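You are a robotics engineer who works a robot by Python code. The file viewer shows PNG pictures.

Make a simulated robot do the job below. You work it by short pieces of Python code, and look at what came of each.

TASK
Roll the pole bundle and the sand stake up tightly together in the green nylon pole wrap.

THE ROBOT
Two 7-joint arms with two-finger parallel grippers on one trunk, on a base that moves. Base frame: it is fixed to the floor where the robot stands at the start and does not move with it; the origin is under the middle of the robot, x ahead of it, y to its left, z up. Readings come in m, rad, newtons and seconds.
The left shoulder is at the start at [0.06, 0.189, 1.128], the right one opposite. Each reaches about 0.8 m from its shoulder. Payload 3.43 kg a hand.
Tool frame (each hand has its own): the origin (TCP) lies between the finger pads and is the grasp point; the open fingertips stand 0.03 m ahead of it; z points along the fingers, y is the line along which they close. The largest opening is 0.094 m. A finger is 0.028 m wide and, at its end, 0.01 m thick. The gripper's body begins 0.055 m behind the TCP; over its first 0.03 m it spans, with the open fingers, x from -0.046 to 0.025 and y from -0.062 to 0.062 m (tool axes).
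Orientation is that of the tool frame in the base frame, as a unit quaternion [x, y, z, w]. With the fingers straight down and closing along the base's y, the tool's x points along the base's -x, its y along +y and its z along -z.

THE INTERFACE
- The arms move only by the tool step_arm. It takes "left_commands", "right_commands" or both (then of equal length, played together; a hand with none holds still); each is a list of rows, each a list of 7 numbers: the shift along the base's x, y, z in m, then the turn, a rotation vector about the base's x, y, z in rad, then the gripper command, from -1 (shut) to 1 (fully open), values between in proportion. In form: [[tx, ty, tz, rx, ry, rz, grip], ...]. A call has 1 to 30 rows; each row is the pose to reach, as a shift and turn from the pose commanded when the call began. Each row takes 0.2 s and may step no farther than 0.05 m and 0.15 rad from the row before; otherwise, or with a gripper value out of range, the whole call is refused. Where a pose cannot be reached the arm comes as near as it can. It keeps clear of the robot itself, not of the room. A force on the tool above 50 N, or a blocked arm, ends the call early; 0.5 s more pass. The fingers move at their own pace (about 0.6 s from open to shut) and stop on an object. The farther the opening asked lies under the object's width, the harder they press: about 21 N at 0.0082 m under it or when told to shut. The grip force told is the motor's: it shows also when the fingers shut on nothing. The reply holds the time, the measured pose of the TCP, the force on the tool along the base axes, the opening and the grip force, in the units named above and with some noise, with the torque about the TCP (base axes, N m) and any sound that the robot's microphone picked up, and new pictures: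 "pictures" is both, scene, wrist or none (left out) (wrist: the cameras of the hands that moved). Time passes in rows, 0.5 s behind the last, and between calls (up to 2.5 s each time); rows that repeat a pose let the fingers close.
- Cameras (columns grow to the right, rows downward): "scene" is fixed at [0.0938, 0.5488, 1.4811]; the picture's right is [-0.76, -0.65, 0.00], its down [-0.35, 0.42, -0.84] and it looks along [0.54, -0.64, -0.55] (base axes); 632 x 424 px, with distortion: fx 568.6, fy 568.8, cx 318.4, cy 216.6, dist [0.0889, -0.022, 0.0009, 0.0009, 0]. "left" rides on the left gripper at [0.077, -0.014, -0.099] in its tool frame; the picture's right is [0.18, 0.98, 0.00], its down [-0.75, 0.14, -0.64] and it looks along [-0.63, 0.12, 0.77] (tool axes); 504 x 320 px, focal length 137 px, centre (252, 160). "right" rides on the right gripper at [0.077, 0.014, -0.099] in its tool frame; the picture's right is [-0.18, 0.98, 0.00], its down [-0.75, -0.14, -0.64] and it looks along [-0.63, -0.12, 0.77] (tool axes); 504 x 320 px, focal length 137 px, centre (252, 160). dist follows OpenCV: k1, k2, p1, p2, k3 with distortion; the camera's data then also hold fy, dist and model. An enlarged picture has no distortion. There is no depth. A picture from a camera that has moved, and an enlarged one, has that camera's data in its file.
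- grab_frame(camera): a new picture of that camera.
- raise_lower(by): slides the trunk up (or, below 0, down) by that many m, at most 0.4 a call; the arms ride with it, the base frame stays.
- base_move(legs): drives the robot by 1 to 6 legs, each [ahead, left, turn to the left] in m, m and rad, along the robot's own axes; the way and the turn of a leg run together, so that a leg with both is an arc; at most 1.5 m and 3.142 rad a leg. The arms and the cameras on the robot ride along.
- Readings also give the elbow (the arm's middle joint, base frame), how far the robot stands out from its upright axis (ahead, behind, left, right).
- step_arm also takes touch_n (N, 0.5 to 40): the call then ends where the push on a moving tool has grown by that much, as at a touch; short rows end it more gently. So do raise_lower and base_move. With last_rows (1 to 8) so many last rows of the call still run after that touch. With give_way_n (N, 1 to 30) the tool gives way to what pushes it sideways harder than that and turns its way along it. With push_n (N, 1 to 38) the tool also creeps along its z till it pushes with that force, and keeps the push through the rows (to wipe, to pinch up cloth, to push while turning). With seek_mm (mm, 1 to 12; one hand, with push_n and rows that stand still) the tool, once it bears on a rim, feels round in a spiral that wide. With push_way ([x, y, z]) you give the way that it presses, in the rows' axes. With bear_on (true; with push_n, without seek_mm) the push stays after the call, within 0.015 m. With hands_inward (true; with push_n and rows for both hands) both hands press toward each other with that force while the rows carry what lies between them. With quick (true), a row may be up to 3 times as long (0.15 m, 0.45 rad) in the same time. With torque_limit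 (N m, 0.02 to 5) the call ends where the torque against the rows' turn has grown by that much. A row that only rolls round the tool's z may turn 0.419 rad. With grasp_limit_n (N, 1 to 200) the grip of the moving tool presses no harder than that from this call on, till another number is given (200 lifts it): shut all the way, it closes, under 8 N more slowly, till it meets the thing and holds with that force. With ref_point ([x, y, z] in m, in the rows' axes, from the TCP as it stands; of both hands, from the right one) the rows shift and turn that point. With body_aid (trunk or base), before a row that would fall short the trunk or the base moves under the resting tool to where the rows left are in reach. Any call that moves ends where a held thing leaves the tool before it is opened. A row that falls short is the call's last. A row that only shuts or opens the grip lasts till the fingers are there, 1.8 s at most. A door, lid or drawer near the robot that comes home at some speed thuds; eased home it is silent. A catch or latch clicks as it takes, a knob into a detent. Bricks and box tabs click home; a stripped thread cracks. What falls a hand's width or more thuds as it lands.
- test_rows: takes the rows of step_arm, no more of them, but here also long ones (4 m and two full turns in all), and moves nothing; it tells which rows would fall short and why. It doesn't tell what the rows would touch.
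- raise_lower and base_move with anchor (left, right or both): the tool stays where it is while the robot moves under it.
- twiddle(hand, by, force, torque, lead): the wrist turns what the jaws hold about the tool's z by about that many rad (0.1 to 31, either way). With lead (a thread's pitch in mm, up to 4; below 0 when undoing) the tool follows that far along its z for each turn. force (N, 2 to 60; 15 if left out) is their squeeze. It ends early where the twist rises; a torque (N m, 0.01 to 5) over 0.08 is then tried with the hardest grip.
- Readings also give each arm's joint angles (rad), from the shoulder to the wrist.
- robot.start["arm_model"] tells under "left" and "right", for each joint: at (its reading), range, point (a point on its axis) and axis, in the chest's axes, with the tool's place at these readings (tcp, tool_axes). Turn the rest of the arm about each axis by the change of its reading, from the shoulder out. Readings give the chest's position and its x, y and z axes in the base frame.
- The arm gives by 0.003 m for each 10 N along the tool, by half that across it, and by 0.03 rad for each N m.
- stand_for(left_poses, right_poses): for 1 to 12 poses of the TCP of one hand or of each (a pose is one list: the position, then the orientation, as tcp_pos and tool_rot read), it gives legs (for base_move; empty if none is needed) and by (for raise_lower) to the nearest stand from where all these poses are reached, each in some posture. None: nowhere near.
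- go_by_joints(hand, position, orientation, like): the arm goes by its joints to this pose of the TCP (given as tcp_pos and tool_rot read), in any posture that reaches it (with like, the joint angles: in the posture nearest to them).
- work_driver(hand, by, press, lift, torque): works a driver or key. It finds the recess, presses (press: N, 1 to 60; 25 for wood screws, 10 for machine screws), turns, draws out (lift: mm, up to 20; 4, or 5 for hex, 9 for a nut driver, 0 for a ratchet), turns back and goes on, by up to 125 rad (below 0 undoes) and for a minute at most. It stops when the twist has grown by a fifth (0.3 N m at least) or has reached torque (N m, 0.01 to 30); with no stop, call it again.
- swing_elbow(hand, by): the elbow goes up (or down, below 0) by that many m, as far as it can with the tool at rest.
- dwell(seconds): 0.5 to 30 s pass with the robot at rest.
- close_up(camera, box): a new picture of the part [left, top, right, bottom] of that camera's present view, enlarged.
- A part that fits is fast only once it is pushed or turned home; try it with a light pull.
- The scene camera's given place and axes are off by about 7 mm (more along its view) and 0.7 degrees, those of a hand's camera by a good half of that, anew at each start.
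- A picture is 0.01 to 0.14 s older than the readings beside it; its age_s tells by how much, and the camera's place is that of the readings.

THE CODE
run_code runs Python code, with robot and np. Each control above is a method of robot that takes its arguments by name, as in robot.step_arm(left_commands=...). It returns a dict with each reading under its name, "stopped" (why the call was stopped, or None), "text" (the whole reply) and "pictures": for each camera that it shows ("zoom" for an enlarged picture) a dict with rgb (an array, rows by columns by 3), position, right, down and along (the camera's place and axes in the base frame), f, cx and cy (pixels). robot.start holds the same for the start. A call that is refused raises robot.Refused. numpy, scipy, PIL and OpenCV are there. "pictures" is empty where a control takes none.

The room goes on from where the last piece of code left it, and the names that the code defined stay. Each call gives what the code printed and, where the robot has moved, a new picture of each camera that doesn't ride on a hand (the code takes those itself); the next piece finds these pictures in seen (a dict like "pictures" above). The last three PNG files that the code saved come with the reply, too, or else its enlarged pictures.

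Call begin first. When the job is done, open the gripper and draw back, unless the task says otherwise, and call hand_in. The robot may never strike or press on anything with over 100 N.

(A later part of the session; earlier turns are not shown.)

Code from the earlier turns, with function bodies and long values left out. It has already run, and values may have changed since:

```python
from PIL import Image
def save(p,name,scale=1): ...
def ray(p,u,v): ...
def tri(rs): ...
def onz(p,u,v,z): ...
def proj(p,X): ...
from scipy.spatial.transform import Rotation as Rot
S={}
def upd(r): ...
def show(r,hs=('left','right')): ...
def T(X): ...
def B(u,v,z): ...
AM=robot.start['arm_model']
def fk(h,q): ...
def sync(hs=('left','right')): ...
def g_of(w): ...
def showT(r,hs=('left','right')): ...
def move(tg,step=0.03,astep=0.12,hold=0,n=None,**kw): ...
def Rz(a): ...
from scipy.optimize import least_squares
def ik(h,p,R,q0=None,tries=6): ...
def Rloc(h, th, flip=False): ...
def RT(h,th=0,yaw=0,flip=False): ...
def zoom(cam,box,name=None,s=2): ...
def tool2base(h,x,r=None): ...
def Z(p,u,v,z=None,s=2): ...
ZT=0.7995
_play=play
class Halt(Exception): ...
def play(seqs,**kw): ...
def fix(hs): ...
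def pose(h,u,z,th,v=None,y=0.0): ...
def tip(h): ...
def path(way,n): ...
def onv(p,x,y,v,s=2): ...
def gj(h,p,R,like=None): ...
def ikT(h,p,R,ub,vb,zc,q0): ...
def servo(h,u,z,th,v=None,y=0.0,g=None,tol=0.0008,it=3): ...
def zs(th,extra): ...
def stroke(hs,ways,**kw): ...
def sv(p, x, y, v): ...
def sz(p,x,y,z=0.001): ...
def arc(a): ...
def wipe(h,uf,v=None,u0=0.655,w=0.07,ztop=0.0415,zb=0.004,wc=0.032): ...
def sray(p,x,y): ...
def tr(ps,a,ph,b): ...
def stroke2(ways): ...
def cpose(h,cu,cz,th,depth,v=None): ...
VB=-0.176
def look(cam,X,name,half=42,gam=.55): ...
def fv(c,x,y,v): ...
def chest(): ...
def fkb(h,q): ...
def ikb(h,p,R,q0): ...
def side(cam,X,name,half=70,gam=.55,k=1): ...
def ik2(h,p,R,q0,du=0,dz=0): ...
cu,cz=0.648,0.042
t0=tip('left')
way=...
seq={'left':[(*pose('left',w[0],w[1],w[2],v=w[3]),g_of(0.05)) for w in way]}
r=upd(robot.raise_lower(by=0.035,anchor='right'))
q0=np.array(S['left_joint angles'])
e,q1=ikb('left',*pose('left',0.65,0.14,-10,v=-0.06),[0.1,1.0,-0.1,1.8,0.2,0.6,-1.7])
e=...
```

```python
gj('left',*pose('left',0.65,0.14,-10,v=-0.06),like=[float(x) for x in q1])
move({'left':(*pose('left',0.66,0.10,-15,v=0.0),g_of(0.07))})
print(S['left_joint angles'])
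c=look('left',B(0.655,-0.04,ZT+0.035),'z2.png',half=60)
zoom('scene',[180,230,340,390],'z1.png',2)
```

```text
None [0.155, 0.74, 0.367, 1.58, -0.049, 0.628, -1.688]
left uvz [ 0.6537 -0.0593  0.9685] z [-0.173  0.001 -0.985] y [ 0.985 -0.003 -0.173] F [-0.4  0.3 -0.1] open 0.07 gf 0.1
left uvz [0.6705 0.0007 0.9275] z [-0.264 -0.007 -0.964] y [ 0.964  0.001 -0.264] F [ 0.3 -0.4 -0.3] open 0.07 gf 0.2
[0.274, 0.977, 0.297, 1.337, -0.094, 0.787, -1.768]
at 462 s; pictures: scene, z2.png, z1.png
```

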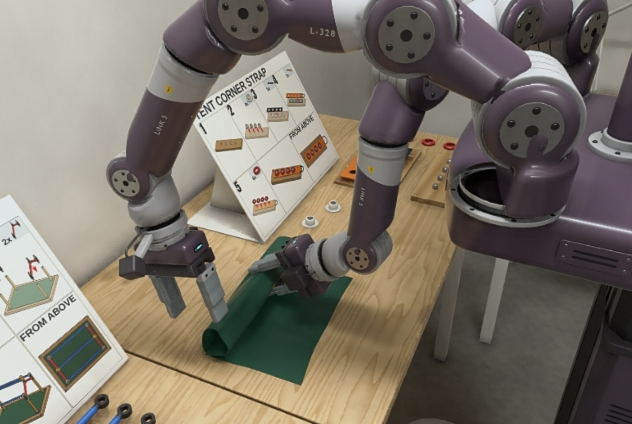

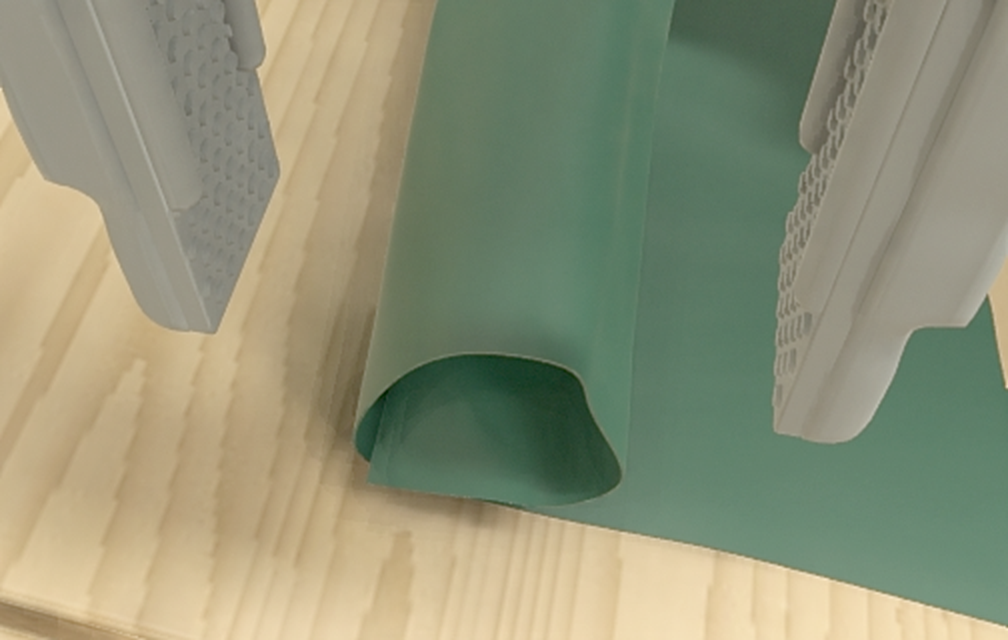

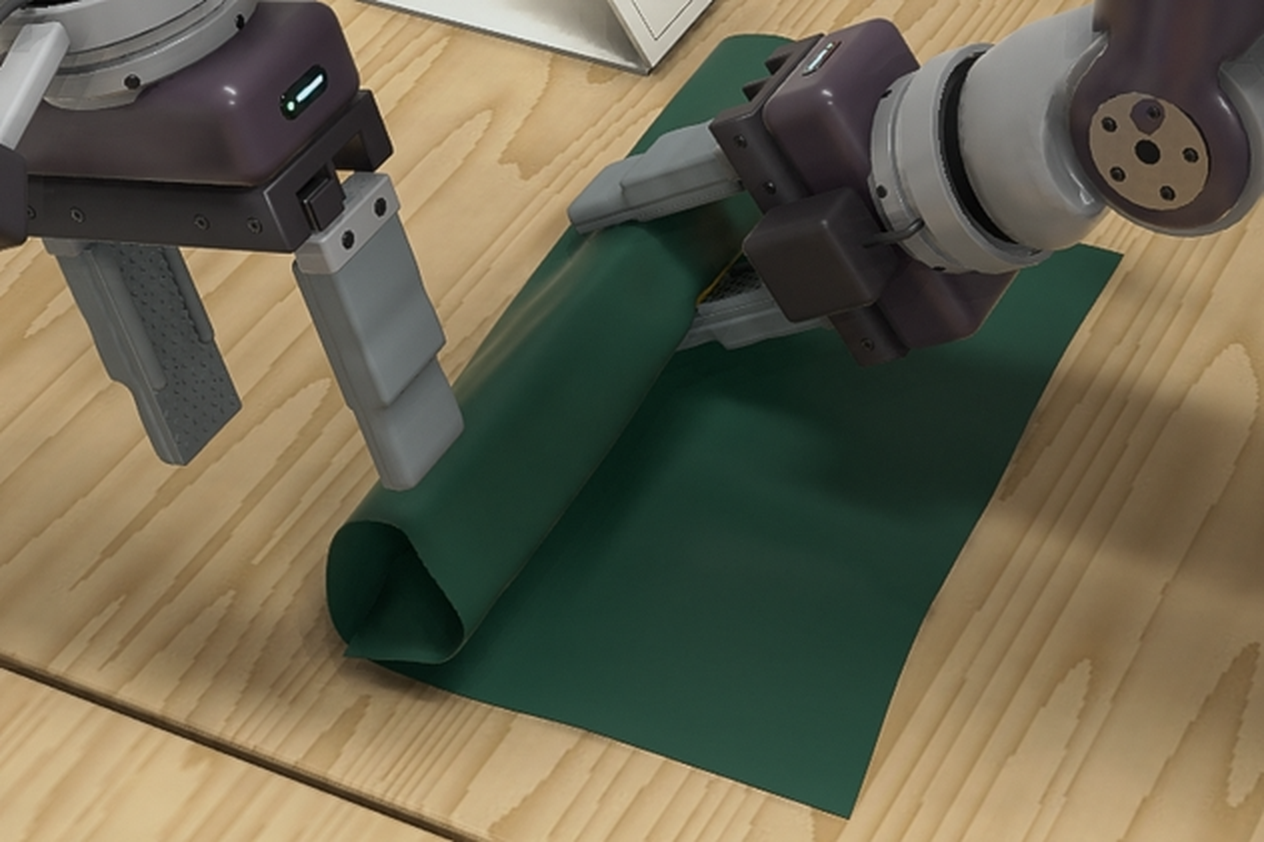

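```python
tR,thR=tip('right');t=np.radians(thR)
cu,cz=tR[0]-0.019*np.sin(t),tR[2]+0.019*np.cos(t);print(cu,cz)
def cp(h,cu,cz,th,d,v,off=0.0):
    t=np.radians(th);return cpose(h,cu+off*np.cos(t),cz+off*np.sin(t),th,d,v)
g75=g_of(0.075)
way=path([[-15,-0.05,0.0,0.0],[-20,-0.05,-0.127,0.006],[-24,0.018,-0.127,0.006]],[5,12])
seq={'left':[(*cp('left',cu,cz,w[0],w[1],w[2],w[3]),g75) for w in way]}
_play(seq,test=True)
play({'left':seq['left'][:5]});print(tip('left'),S['left_joint angles'])
zoom('scene',[180,230,340,390],'z1.png',2)
```

```text
0.6481014780442798 0.048203701246358456
every row is in reach
left uvz [ 0.682  -0.1282  0.922 ] z [-0.342  0.    -0.94 ] y [ 0.94   0.    -0.342] F [ 0.5 -1.  -0.2] open 0.0748 gf 0.1
(array([ 0.6718, -0.1282,  0.0943]), -20.0) [-0.007, 1.042, 0.276, 1.271, 0.0, 0.901, -1.562]
at 464 s; pictures: scene, z1.png
```

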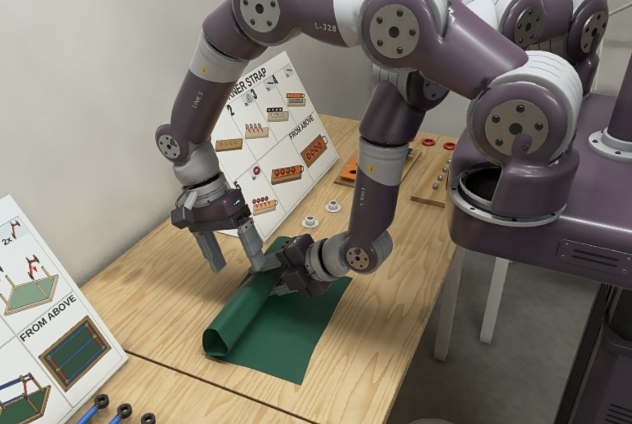

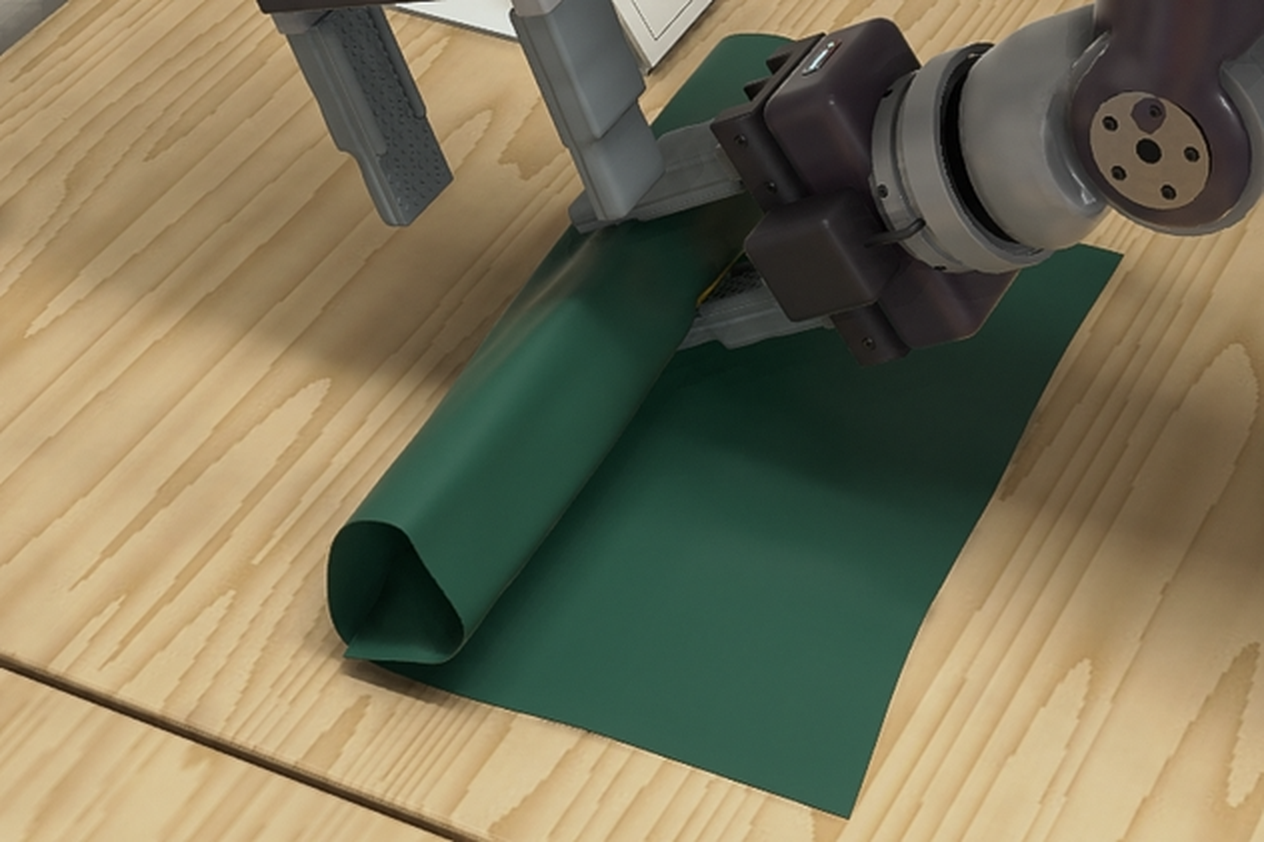

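```python
play({'left':seq['left'][5:]},touch_n=3);print(tip('left'),S['left_joint angles'])
c=look('left',B(0.648,-0.10,ZT+0.04),'z1.png',half=60)
if not S['stopped']:
    ws=np.linspace(0.070,0.038,9);offs=np.linspace(0.006,0,9);ds=np.linspace(0.018,0.024,9)
    play({'left':[(*cp('left',cu,cz,-24,d,-0.127,o),g_of(w)) for w,o,d in zip(ws,offs,ds)]+[(*cp('left',cu,cz,-24,0.024,-0.127),g_of(0.038))]*2},touch_n=3,grasp_limit_n=6)
    print(tip('left'))
c=look('left',B(0.648,-0.10,ZT+0.04),'z2.png',half=60)
zoom('scene',[180,230,340,390],'z3.png',2)
```

```text
STOPPED stopped in row 9 (left hand): the arm was blocked (arm near the other arm); the commanded pose is now the measured one
left uvz [ 0.6702 -0.1264  0.8847] z [-0.38  -0.003 -0.925] y [ 0.925 -0.001 -0.38 ] F [-0.1 -0.2  0.3] open 0.0748 gf 0.0
Traceback (most recent call last):
  File "code104", line 1, in <module>
    play({'left':seq['left'][5:]},touch_n=3);print(tip('left'),S['left_joint angles'])
    ~~~~^^^^^^^^^^^^^^^^^^^^^^^^^^^^^^^^^^^^
  File "code17", line 6, in play
    if r is not None and r['stopped'] and not ('touch_n' in kw and 'as much as was asked' in r['stopped']): raise Halt(r['stopped'])
                                                                                                            ^^^^^^^^^^^^^^^^^^^^^^^^
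Halt: stopped in row 9 (left hand): the arm was blocked (arm near the other arm); the commanded pose is now the measured one
at 466 s; pictures: scene
```

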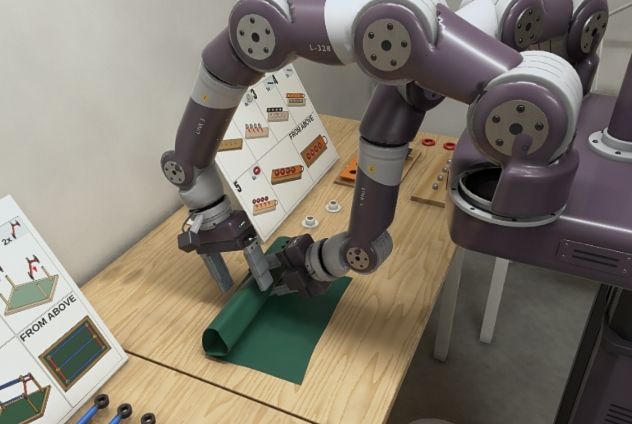

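```python
print(tip('left'))
g58=g_of(0.058)
move({'left':(*cp('left',cu,cz,-23,-0.022,-0.120,0.009),g58)},step=.004,hold=1)
way=path([[-23,-0.022,-0.120,0.009],[-24,0.018,-0.120,0.009]],[8])
seq={'left':[(*cp('left',cu,cz,w[0],w[1],w[2],w[3]),g58) for w in way]}
_play(seq,test=True)
play(seq,touch_n=3);print(tip('left'),S['left_joint angles'])
c=look('left',B(0.648,-0.10,ZT+0.04),'z1.png',half=60)
zoom('scene',[180,230,340,390],'z3.png',2)
```

```text
(array([ 0.6588, -0.1265,  0.0574]), -22.3)
left uvz [ 0.6761 -0.1209  0.8917] z [-0.391 -0.005 -0.92 ] y [ 0.92   0.002 -0.391] F [0.3 0.3 0.3] open 0.0578 gf 0.0
every row is in reach
STOPPED stopped in row 4 (left hand): the arm was blocked (arm near the other arm); the commanded pose is now the measured one
left uvz [ 0.6731 -0.121   0.8804] z [-0.391 -0.005 -0.92 ] y [ 0.92   0.002 -0.391] F [ 0.3 -0.1 -0.2] open 0.0578 gf 0.1
Traceback (most recent call last):
  File "code105", line 7, in <module>
    play(seq,touch_n=3);print(tip('left'),S['left_joint angles'])
    ~~~~^^^^^^^^^^^^^^^
  File "code17", line 6, in play
    if r is not None and r['stopped'] and not ('touch_n' in kw and 'as much as was asked' in r['stopped']): raise Halt(r['stopped'])
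                                                                                                            ^^^^^^^^^^^^^^^^^^^^^^^^
Halt: stopped in row 4 (left hand): the arm was blocked (arm near the other arm); the commanded pose is now the measured one
at 468 s; pictures: scene
```

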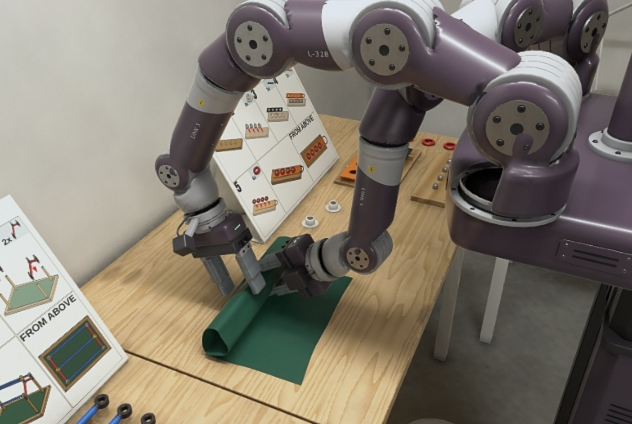

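```python
import linecache
ks=sorted([k for k in linecache.cache if k.startswith('code') and k[4:].isdigit()],key=lambda k:int(k[4:]))
for h in('left','right'):
    p,R,pts=fkb(h,np.array(S[h+'_joint angles']));print(h,S[h+'_joint angles']);print(np.array([T(x) for x in pts]+[T(p)]).round(3))
print(S['text'])
p=robot.grab_frame(camera='scene')['pictures']['scene'];save(p,'z0.png',2)
zoom('scene',[190,190,370,330],'z3.png',2)
```

```text
left [0.012, 1.175, 0.271, 1.175, -0.003, 0.923, -1.58]
[[ 0.28  -0.126  1.14 ]
 [ 0.28  -0.126  1.24 ]
 [ 0.427 -0.124  1.302]
 [ 0.588 -0.122  1.287]
 [ 0.661 -0.121  1.229]
 [ 0.753 -0.12   1.069]
 [ 0.725 -0.12   1.005]
 [ 0.672 -0.121  0.881]]
right [-1.054, 1.368, 0.248, 1.415, -2.019, 0.944, 1.452]
[[ 0.281 -0.504  1.141]
 [ 0.281 -0.504  1.241]
 [ 0.357 -0.368  1.273]
 [ 0.435 -0.232  1.231]
 [ 0.456 -0.194  1.148]
 [ 0.466 -0.176  0.966]
 [ 0.525 -0.176  0.927]
 [ 0.638 -0.176  0.854]]
time: 468.5
left_tcp_pos: [0.6809, 0.0633, 0.8804]
left_tool_rot: [0.592, 0.781, -0.16, -0.119]
left_ft_force: [0.3, 0.0, -0.2]
left_wrist_torque: [0.02, 0.02, -0.01]
left_opening: 0.0578
left_finger_force: 0.1
left_joint angles: [0.012, 1.175, 0.271, 1.175, -0.003, 0.923, -1.58]
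left_elbow: [0.5987, 0.0383, 1.2911]
right_tcp_pos: [0.6626, 0.0009, 0.8537]
right_tool_rot: [0.701, -0.531, 0.289, -0.378]
right_ft_force: [-0.1, -0.6, -1.1]
right_wrist_torque: [-0.05, -0.01, 0.0]
right_opening: 0.0392
right_finger_force: 21.5
right_joint angles: [-1.054, 1.368, 0.248, 1.415, -2.019, 0.944, 1.452]
right_elbow: [0.4808, -0.1121, 1.2331]
left joints allow a turn about the tool's z of: [1.396, -4.538]
trunk travel left (down, up): [-0.814, 0.176]
robot x, y, heading: [0.2946, -0.249, 0.269]
stands out: [0.582, 0.262, 0.3, 0.277]
chest position: [0.2976, -0.244, 1.2403]
chest axes: [[0.9632, 0.2687, -0.002], [-0.2687, 0.9632, -0.0013], [0.0015, 0.0018, 1.0]]
stops so far: 2
stopped in row 4 (left hand): the arm was blocked (arm near the other arm); the commanded pose is now the measured one
at 468 s; pictures: z0.png, z3.png
```

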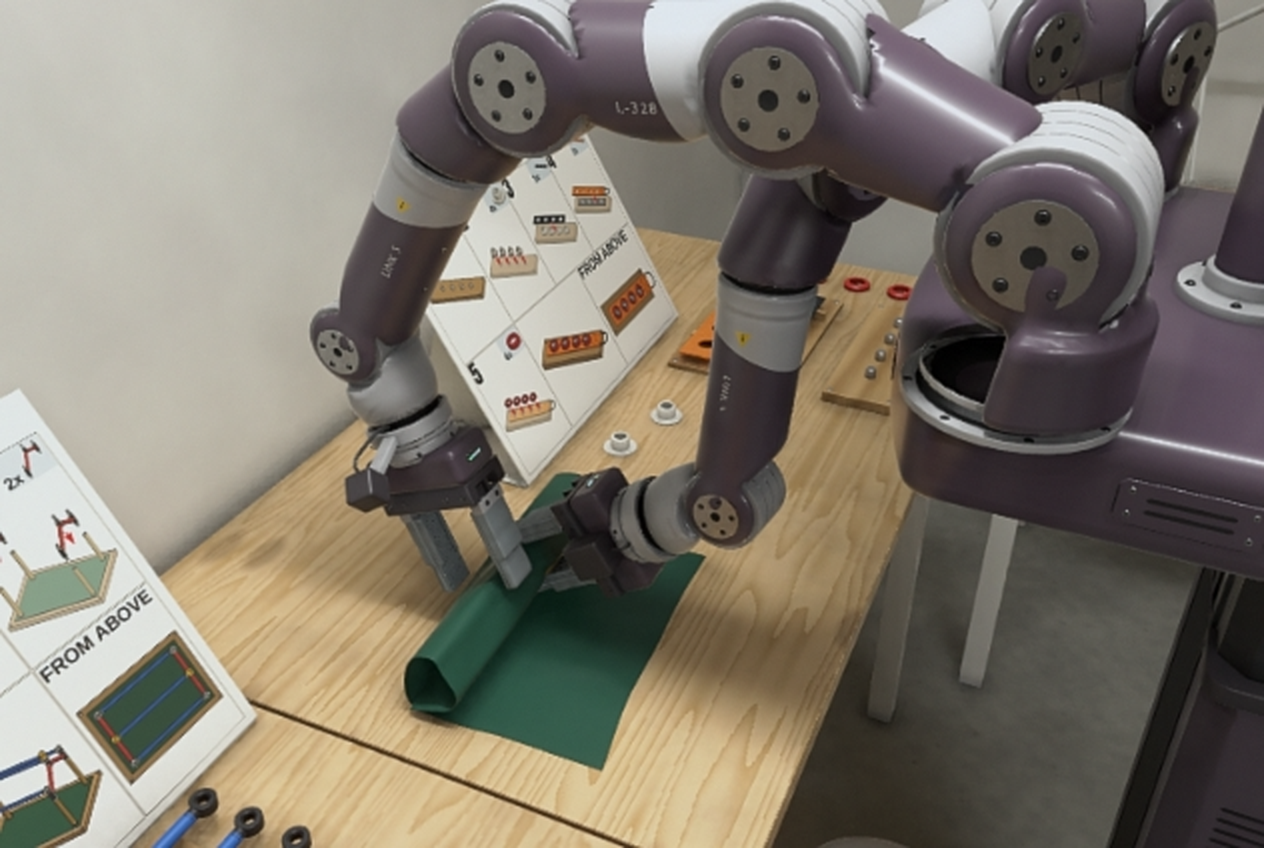

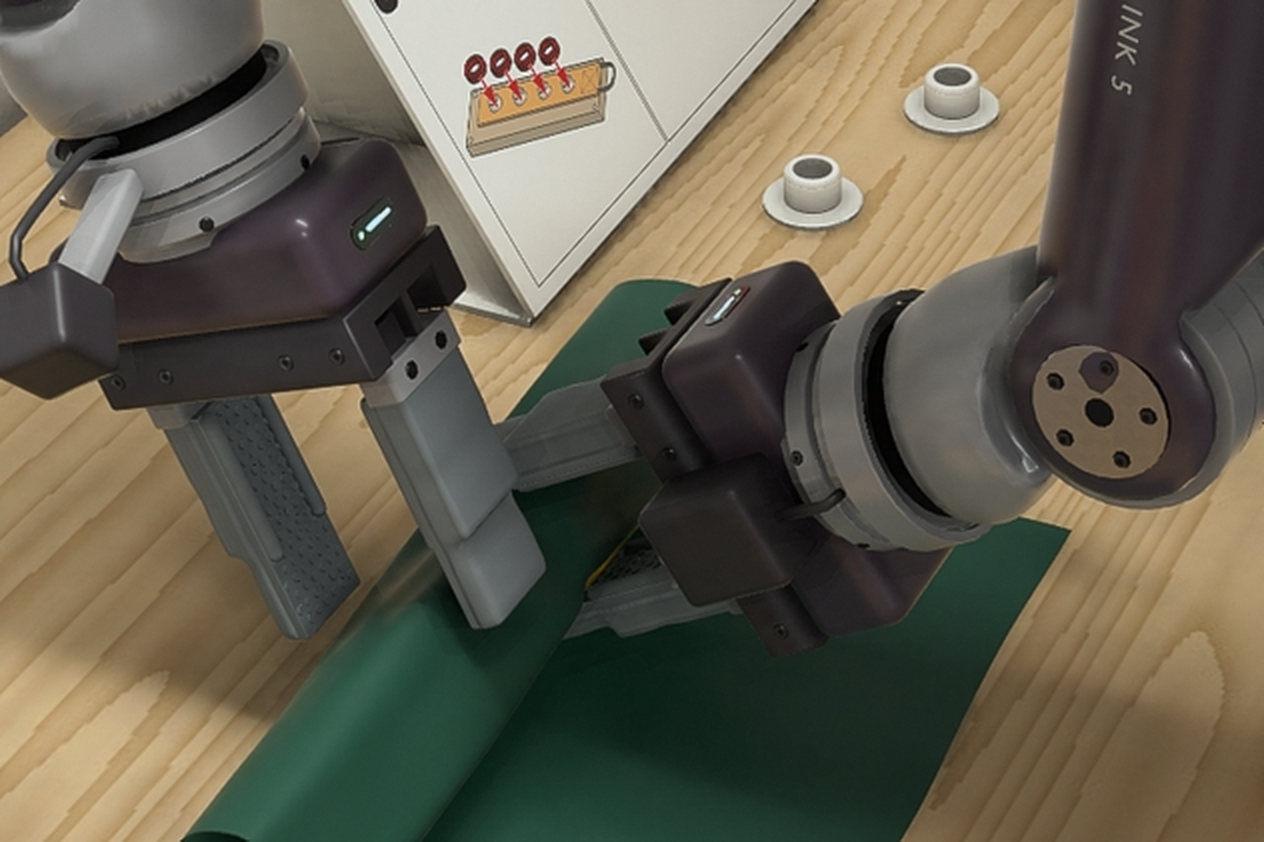

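```python
def ikj(h,p,R,q0,j2):
    c0,CA=chest();pc=CA@(p-c0);Rm=CA@R.as_matrix();lo,hi=np.array(AM[h]['range']).T
    def f(q):
        pp,RR,_=fk(h,q);return np.r_[pp-pc,0.2*Rot.from_matrix(RR@Rm.T).as_rotvec(),0.2*(q[1]-j2)]
    s=least_squares(f,np.clip(q0,lo+.02,hi-.02),bounds=(lo+.01,hi-.01),max_nfev=80);return np.linalg.norm(s.fun),s.x
def dmin(ql,qr):
    a=np.array(fkb('left',ql)[2])[1:6];b=np.array(fkb('right',qr)[2])[1:6]
    sm=lambda P:np.concatenate([np.linspace(x,y,12) for x,y in zip(P[:-1],P[1:])])
    A,Bq=sm(a),sm(b);return np.linalg.norm(A[:,None]-Bq[None],axis=2).min()
ql=np.array(S['left_joint angles']);qr=np.array(S['right_joint angles']);print('now',dmin(ql,qr))
pr,Rr=np.array(S['right_tcp_pos']),Rot.from_quat(S['right_tool_rot'])
Ls={};Rs={}
for j2 in (1.0,1.1,1.2,1.3,1.45):
    e,q=ikj('left',*cp('left',cu,cz,-24,0.024,-0.125),ql,j2);print('L',j2,round(e,4),q.round(2),T(fkb('left',q)[2][3]).round(3));Ls[j2]=q
for j2 in (1.1,1.25,1.37,1.5,1.65):
    e,q=ikj('right',pr,Rr,qr,j2);print('R',j2,round(e,4),q.round(2),T(fkb('right',q)[2][3]).round(3));Rs[j2]=q
print(np.array([[dmin(a,b) for b in Rs.values()] for a in Ls.values()]).round(3))
```

```text
now 0.1277198500289474
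L 1.0 0.003 [ 0.    1.    0.79  0.8  -0.    0.95 -1.57] [ 0.561 -0.125  1.256]
L 1.1 0.0 [ 0.    1.1   0.56  0.99 -0.    0.91 -1.57] [ 0.576 -0.125  1.263]
L 1.2 0.0 [ 0.    1.2   0.32  1.18 -0.    0.85 -1.57] [ 0.588 -0.125  1.271]
L 1.3 0.0 [ 0.    1.3   0.1   1.33 -0.    0.82 -1.57] [ 0.595 -0.125  1.275]
L 1.45 0.0 [ 0.    1.45 -0.21  1.51 -0.    0.81 -1.57] [ 0.599 -0.125  1.277]
R 1.1 0.0 [-1.05  1.1   0.87  0.9  -1.91  0.88  1.27] [ 0.416 -0.266  1.218]
R 1.25 0.0 [-1.05  1.25  0.5   1.23 -1.99  0.92  1.39] [ 0.429 -0.243  1.228]
R 1.37 0.0 [-1.05  1.37  0.24  1.42 -2.02  0.94  1.45] [ 0.435 -0.232  1.231]
R 1.5 0.0004 [-1.05  1.5  -0.03  1.58 -2.04  0.95  1.48] [ 0.439 -0.226  1.233]
R 1.65 0.0007 [-1.05  1.65 -0.33  1.73 -2.04  0.95  1.48] [ 0.44  -0.225  1.233]
[[0.167 0.143 0.131 0.124 0.123]
 [0.162 0.141 0.129 0.123 0.122]
 [0.156 0.134 0.125 0.118 0.118]
 [0.15  0.128 0.118 0.112 0.111]
 [0.139 0.118 0.109 0.103 0.102]]
at 468 s; pictures: none, as the robot has not moved
```

```python
r=upd(robot.swing_elbow(hand='right',by=-0.018));print(r['stopped'],r['right_joint angles'],T(r['right_elbow']))
fix(['left','right']);print(tip('right'),tip('left'),dmin(np.array(S['left_joint angles']),np.array(S['right_joint angles'])))
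tR,thR=tip('right');t=np.radians(thR)
cu,cz=tR[0]-0.019*np.sin(t),tR[2]+0.019*np.cos(t);print(cu,cz)
```

```text
None [-1.054, 1.283, 0.464, 1.246, -1.993, 0.929, 1.408] [ 0.4257 -0.2385  1.2279]
(array([ 0.6638, -0.1763,  0.0378]), 56.8) (array([ 0.6609, -0.1227,  0.0547]), -23.0) 0.13644116701175604
0.6479014780442797 0.048203701246358456
at 470 s; pictures: scene
```

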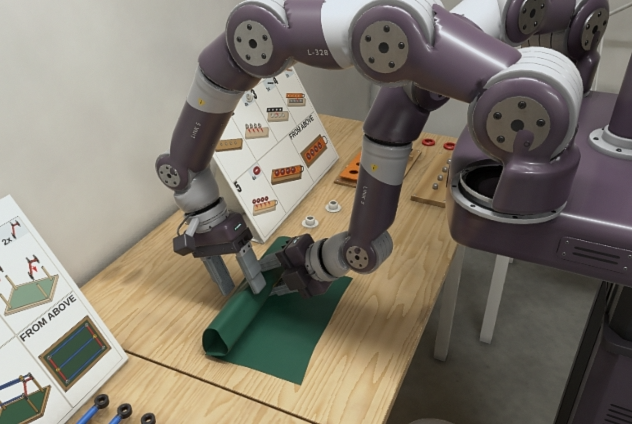

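```python
r=upd(robot.swing_elbow(hand='right',by=-0.035));print(r['stopped'],r['right_joint angles'],T(r['right_elbow']),[l for l in r['text'].split('\n') if 'elbow' in l])
fix(['left','right']);print(tip('right'),tip('left'),dmin(np.array(S['left_joint angles']),np.array(S['right_joint angles'])),S['right_opening'])
```

```text
None [-1.054, 1.035, 1.119, 0.632, -1.834, 0.859, 1.155] [ 0.4002 -0.2864  1.207 ] ['left_elbow: [0.5992, 0.0384, 1.2896]', 'right_elbow: [0.4622, -0.169, 1.207]']
(array([ 0.6624, -0.1771,  0.0384]), 56.8) (array([ 0.6624, -0.1205,  0.0549]), -23.0) 0.1774687280467563 0.0392
at 473 s; pictures: scene
```

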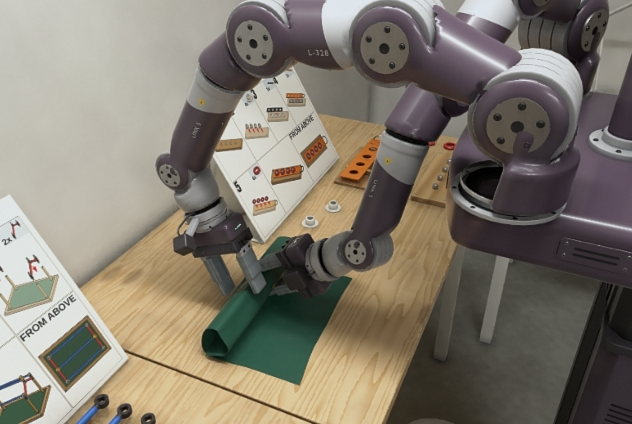

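```python
tR,thR=tip('right');t=np.radians(thR)
cu,cz=tR[0]-0.019*np.sin(t),tR[2]+0.019*np.cos(t);print(cu,cz)
VA=-0.125
g66=g_of(0.066)
move({'left':(*cp('left',cu,cz,-23,-0.012,VA,0.009),g66)},step=.004,hold=1,quiet=True)
way=path([[-23,-0.012,VA,0.009],[-24,0.018,VA,0.009]],[7])
play({'left':[(*cp('left',cu,cz,w[0],w[1],w[2],w[3]),g66) for w in way]},touch_n=3);print(tip('left'),S['left_joint angles'])
c=look('left',B(0.648,-0.10,ZT+0.04),'z1.png',half=60)
if not S['stopped']:
    ws=np.linspace(0.062,0.038,7);offs=np.linspace(0.008,0,7);ds=np.linspace(0.018,0.024,7)
    play({'left':[(*cp('left',cu,cz,-24,d,VA,o),g_of(w)) for w,o,d in zip(ws,offs,ds)]+[(*cp('left',cu,cz,-24,0.024,VA),g_of(0.038))]*2},touch_n=3,grasp_limit_n=6)
    print(tip('left'))
c=look('left',B(0.648,-0.10,ZT+0.04),'z2.png',half=60)
zoom('scene',[180,230,340,390],'z3.png',2)
```

```text
0.6465014780442797 0.04880370124635845
left uvz [ 0.658  -0.1259  0.855 ] z [-0.405 -0.004 -0.914] y [ 0.914  0.003 -0.405] F [-0.3 -0.  -0.6] open 0.0657 gf 0.1
(array([ 0.6458, -0.126 ,  0.0281]), -23.9) [0.002, 1.229, 0.293, 1.159, 0.002, 0.878, -1.571]
STOPPED stopped in row 9 (left hand): the force on the tool changed by as much as was asked; the commanded pose now lies on the row's line, as far along as the tool got
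left uvz [ 0.6485 -0.1247  0.8524] z [-0.408 -0.    -0.913] y [ 0.913 -0.001 -0.408] F [ 1.3 -1.  -1.1] open 0.0396 gf 0.8
(array([ 0.6362, -0.1247,  0.0255]), -24.1)
at 479 s; pictures: scene, z1.png, z2.png, z3.png
```

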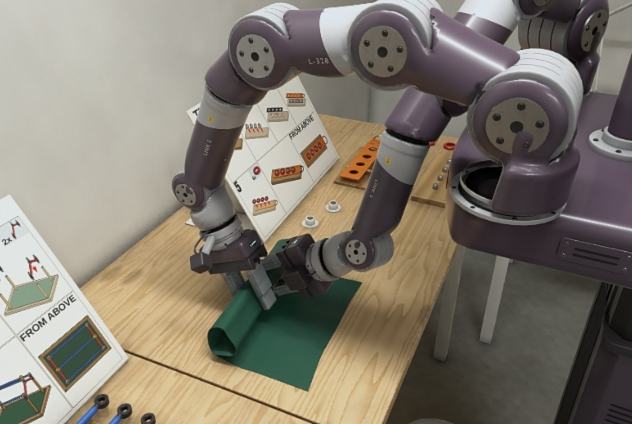

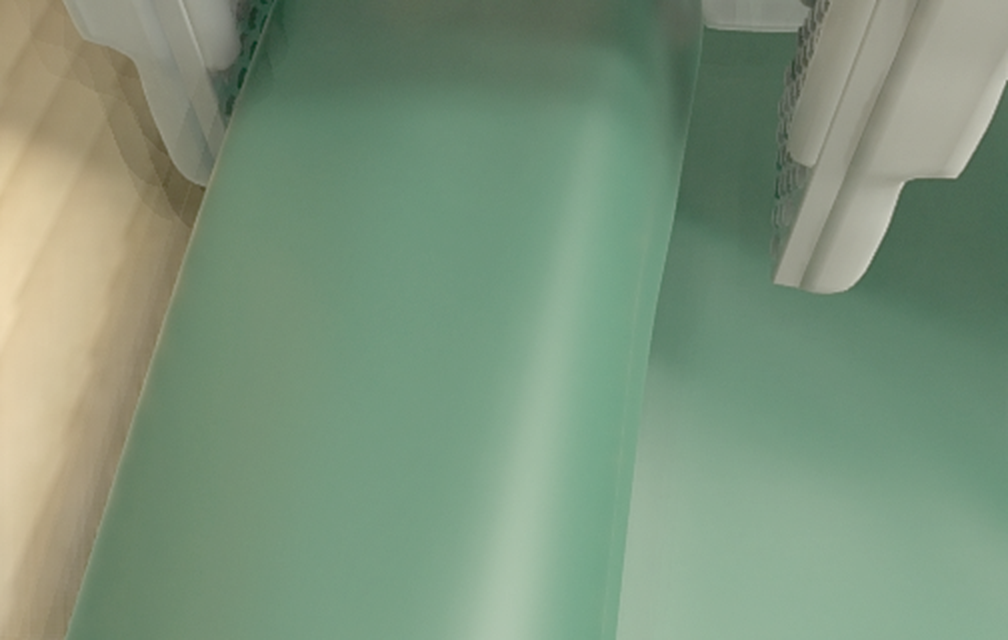

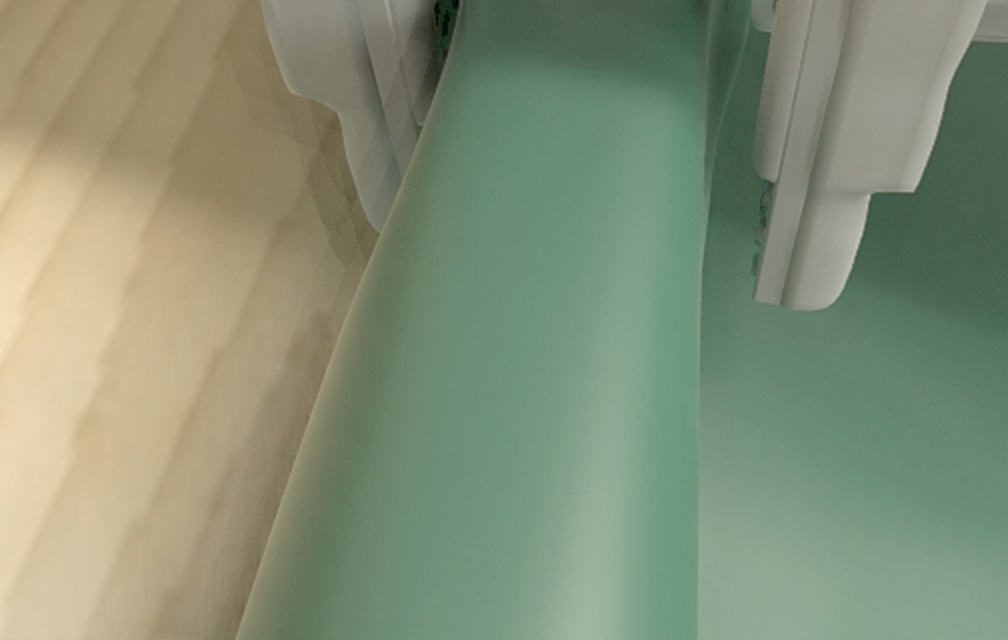

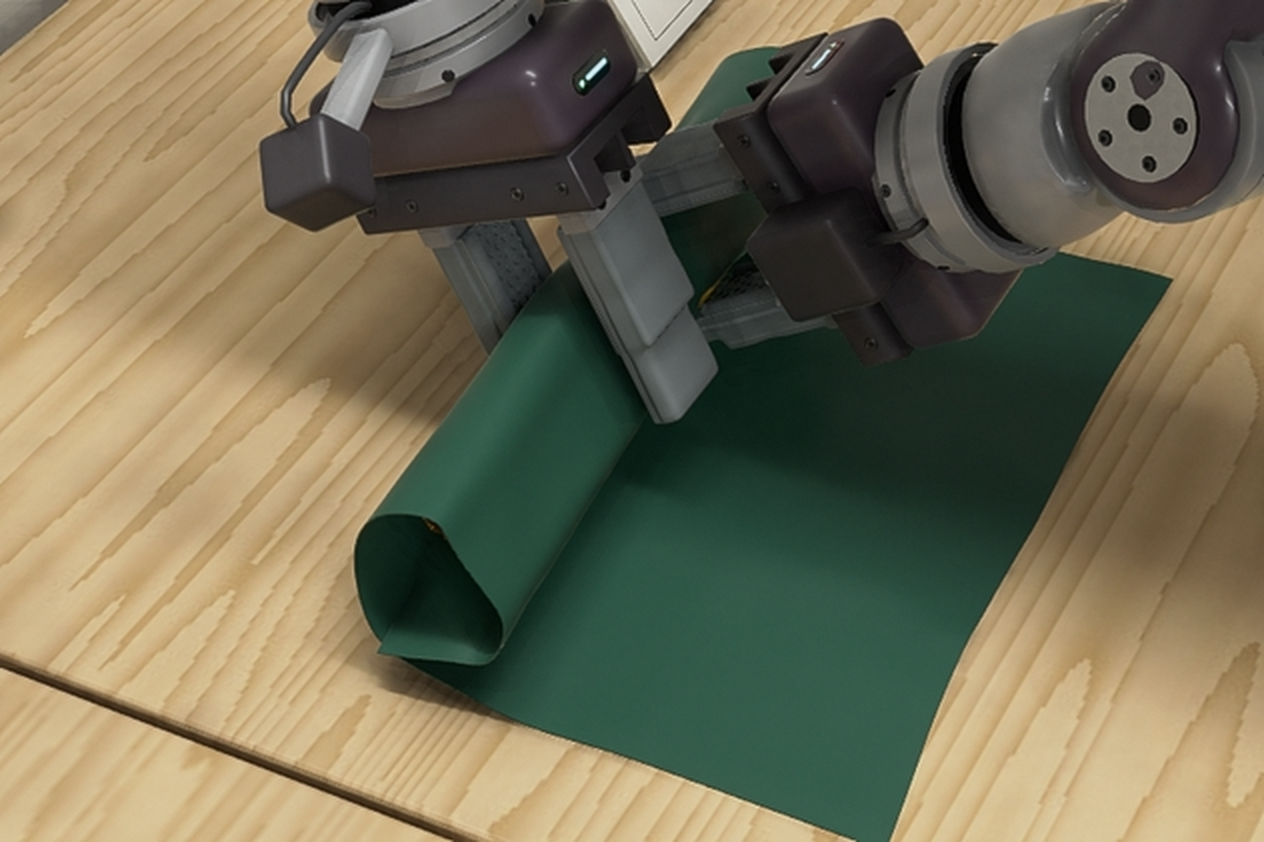

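```python
move({'left':(*cp('left',cu,cz,-24,0.024,VA,0.003),g_of(0.034))},n=2,hold=2,grasp_limit_n=6)
r=upd(robot.dwell(seconds=0.6));print(T(r['left_mean force']).round(2),T(r['right_mean force']).round(2),r['left_opening'],r['left_finger_force'])
move({'left':(None,None,-1)},hold=4,grasp_limit_n=8)
r=upd(robot.dwell(seconds=0.6));print(T(r['left_mean force']).round(2),T(r['right_mean force']).round(2),r['left_opening'],r['left_finger_force'],tip('left'))
c=look('left',B(0.648,-0.10,ZT+0.04),'z2.png',half=60)
zoom('scene',[180,230,340,390],'z3.png',2)
```

```text
left uvz [ 0.6507 -0.1255  0.8526] z [-0.404  0.    -0.915] y [ 0.915  0.001 -0.404] F [ 0.3 -0.4 -0.1] open 0.0343 gf 0.7
[ 0.22 -0.15 -0.27] [-0.11 -0.05 -0.84] 0.0343 0.5
left uvz [ 0.6511 -0.1257  0.8528] z [-0.407  0.002 -0.913] y [ 0.913  0.004 -0.407] F [2.7 0.3 0.3] open 0.0322 gf 7.7
[2.43 0.31 0.38] [-2.44 -0.02  1.01] 0.0322 7.5 (array([ 0.6389, -0.1255,  0.0259]), -24.0)
at 482 s; pictures: scene, z2.png, z3.png
```

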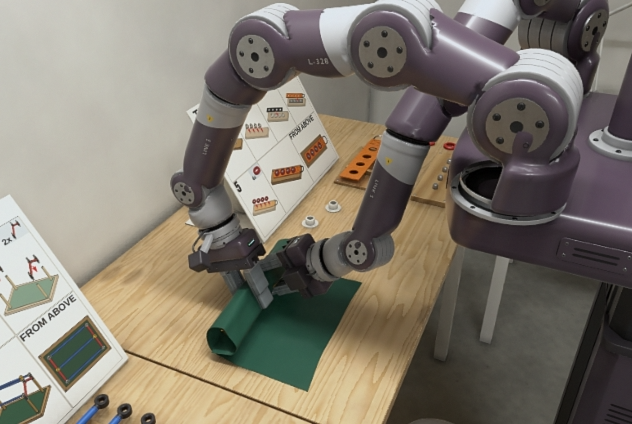

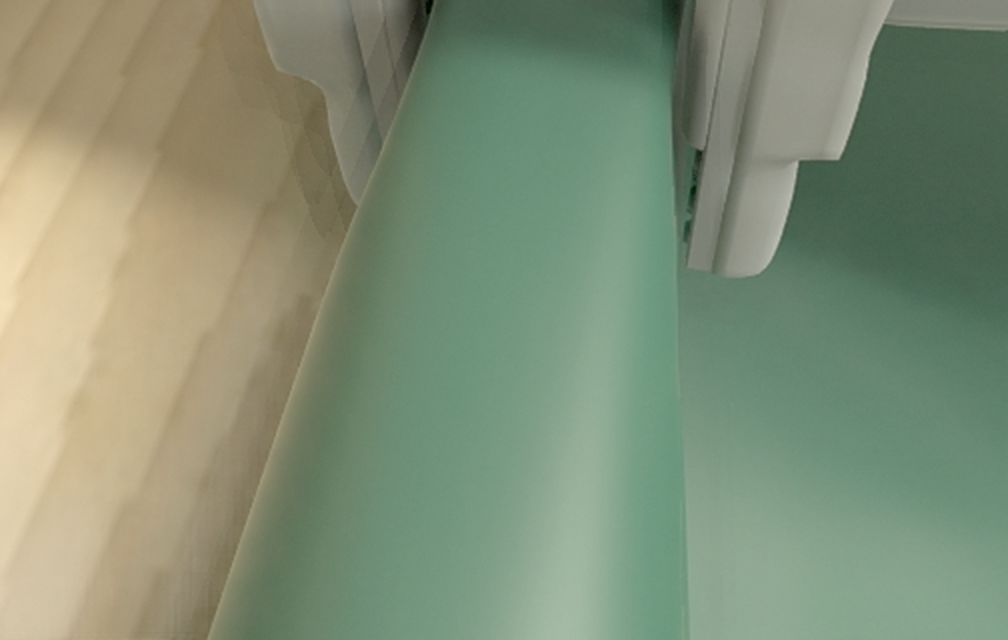

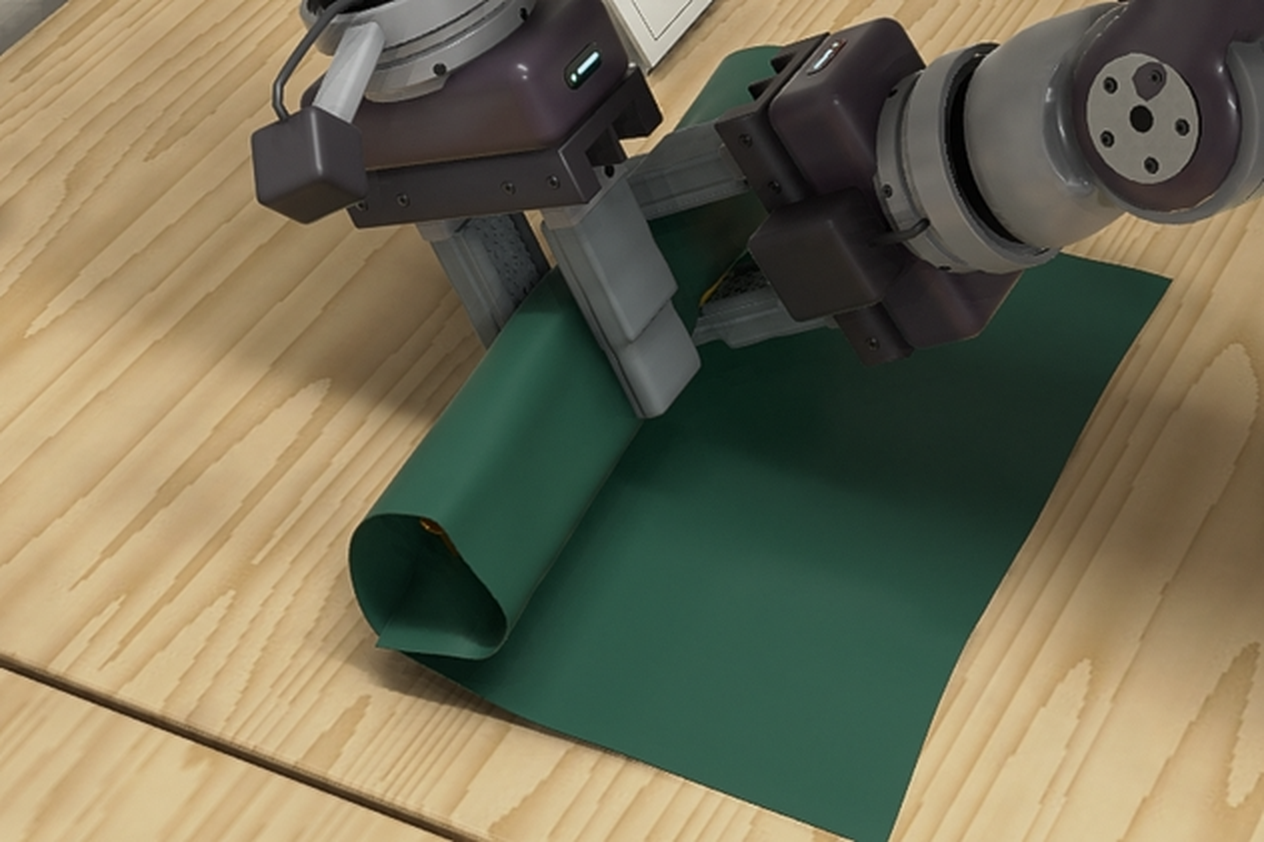

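```python
p=robot.grab_frame(camera='right')['pictures']['right']
im=np.clip((p['rgb']/255.)**.5*255,0,255).astype(np.uint8)
Image.fromarray(np.rot90(im,-1)).resize((640,1008),Image.LANCZOS).save('z1.png')
c=side('right',B(0.645,-0.22,ZT+0.035),'z2.png',half=60,gam=.45,k=-1)
c=zoom('scene',[195,315,255,370]);Image.fromarray(np.clip((c['rgb']/255.)**.55*255,0,255).astype(np.uint8)).resize((1100,738),Image.LANCZOS).save('z3.png')
```

```text
at 482 s; pictures: z1.png, z2.png, z3.png
```

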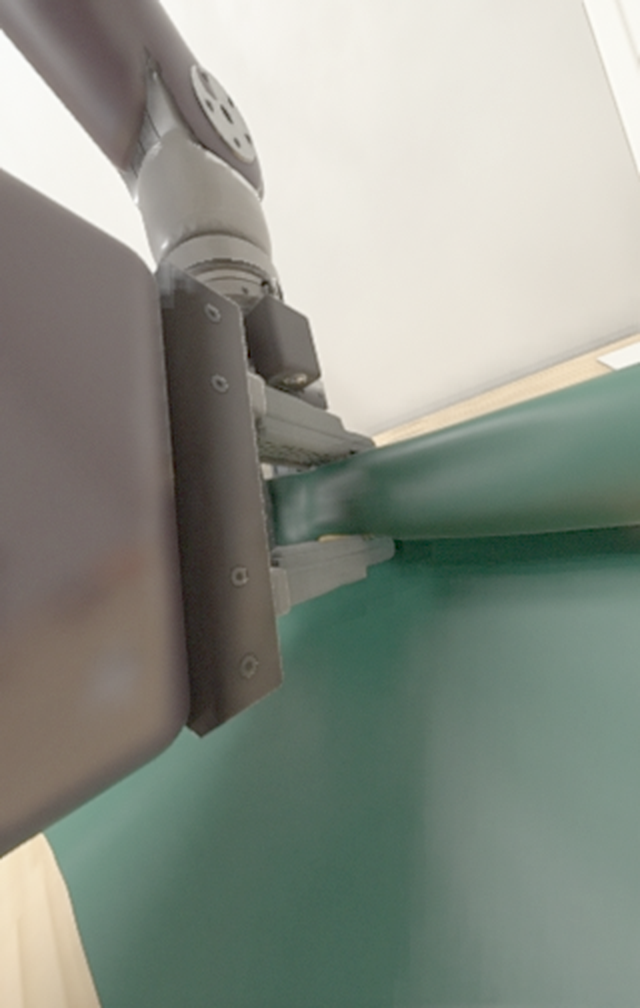

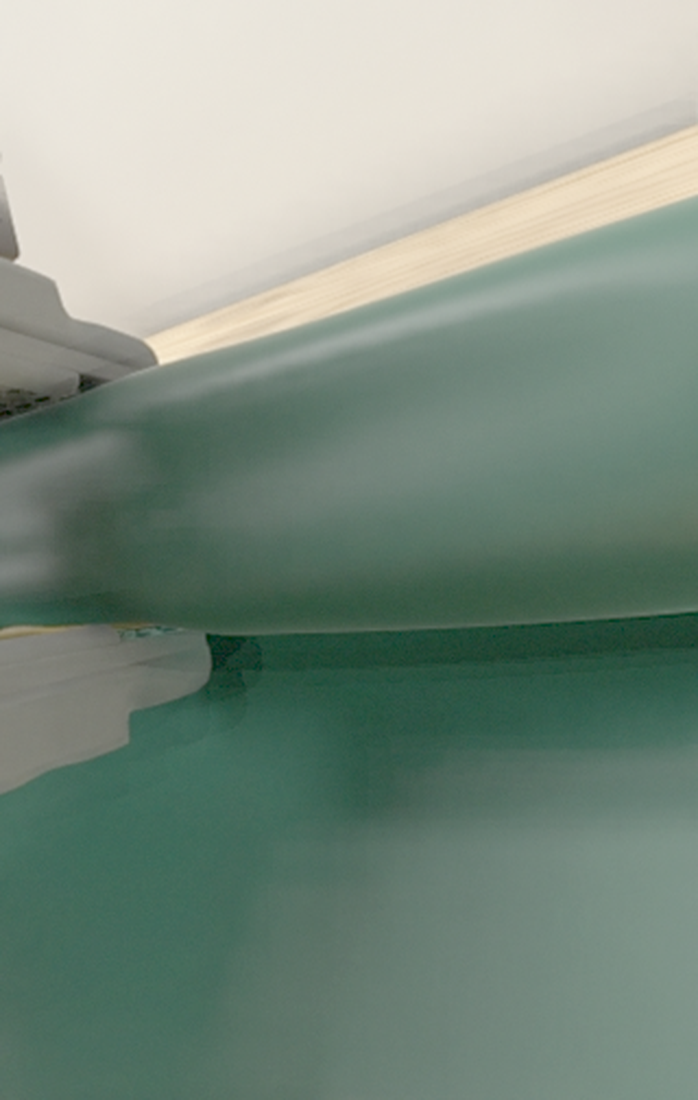

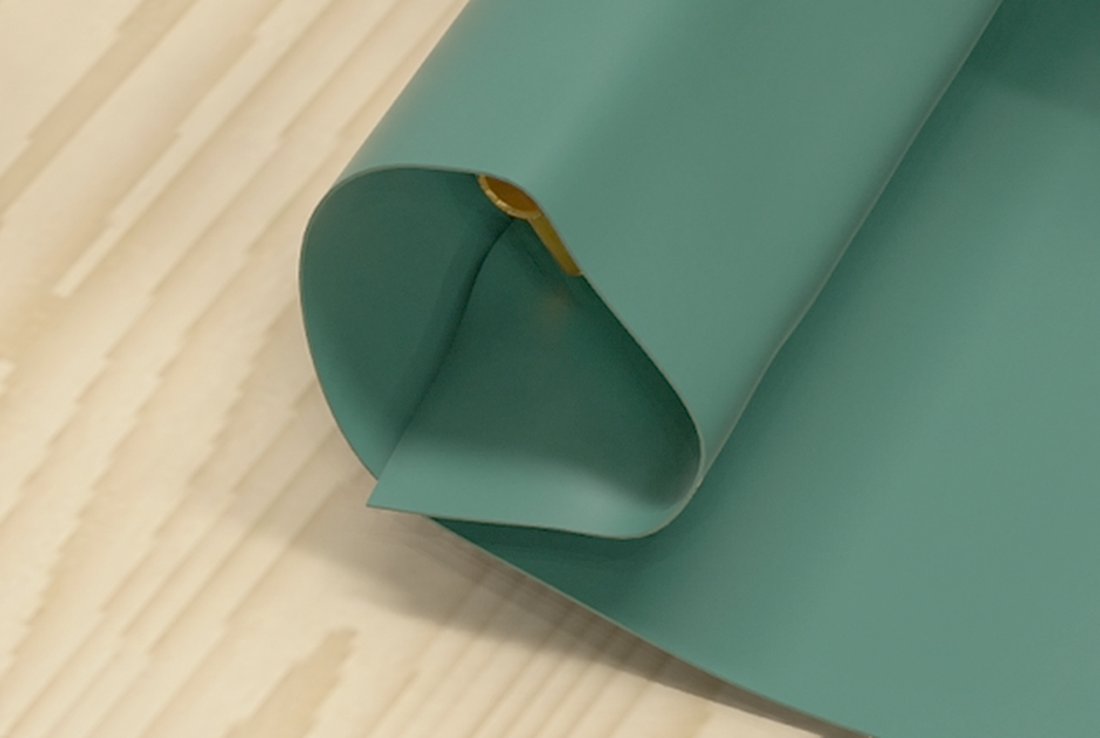

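```python
move({'left':(*cp('left',cu,cz,-24,0.024,VA,0.0037),-1)},hold=3,grasp_limit_n=14)
g45=g_of(0.0455)
move({'right':(None,None,g45)},hold=3)
r=upd(robot.dwell(seconds=0.6));print(T(r['left_mean force']).round(2),T(r['right_mean force']).round(2),r['left_opening'],r['left_finger_force'])
c=zoom('scene',[195,315,255,370]);Image.fromarray(np.clip((c['rgb']/255.)**.55*255,0,255).astype(np.uint8)).resize((1100,738),Image.LANCZOS).save('z1.png')
way=path([[0.019,0.0],[-0.030,0.0]],[10])
play({'right':[(*cp('right',cu,cz,57,w[0],VB,w[1]),g45) for w in way]},touch_n=3);print(tip('right'),S['right_joint angles'],S['left_opening'])
c=zoom('scene',[195,315,255,370]);Image.fromarray(np.clip((c['rgb']/255.)**.55*255,0,255).astype(np.uint8)).resize((1100,738),Image.LANCZOS).save('z2.png')
zoom('scene',[180,230,340,390],'z3.png',2)
```

```text
left uvz [ 0.6529 -0.1256  0.8544] z [-0.411  0.004 -0.912] y [ 0.912  0.003 -0.411] F [2.9 0.4 0.3] open 0.0308 gf 11.6
right uvz [ 0.6382 -0.1746  0.8548] z [ 0.839 -0.004 -0.545] y [-0.545 -0.005 -0.839] F [-0.1  1.  -1.1] open 0.0453 gf 0.0
[0.19 0.15 0.17] [-0.11 -0.23 -0.67] 0.0301 12.2
STOPPED stopped in row 9 (right hand): the arm was blocked (arm near the robot's body); the commanded pose is now the measured one
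right uvz [ 0.6086 -0.1739  0.874 ] z [ 0.839  0.002 -0.544] y [-0.544  0.002 -0.839] F [0.  0.  0.1] open 0.0452 gf 0.1
Traceback (most recent call last):
  File "code114", line 7, in <module>
    play({'right':[(*cp('right',cu,cz,57,w[0],VB,w[1]),g45) for w in way]},touch_n=3);print(tip('right'),S['right_joint angles'],S['left_opening'])
    ~~~~^^^^^^^^^^^^^^^^^^^^^^^^^^^^^^^^^^^^^^^^^^^^^^^^^^^^^^^^^^^^^^^^^^^^^^^^^^^^^
  File "code17", line 6, in play
    if r is not None and r['stopped'] and not ('touch_n' in kw and 'as much as was asked' in r['stopped']): raise Halt(r['stopped'])
                                                                                                            ^^^^^^^^^^^^^^^^^^^^^^^^
Halt: stopped in row 9 (right hand): the arm was blocked (arm near the robot's body); the commanded pose is now the measured one
at 488 s; pictures: scene, z1.png
```

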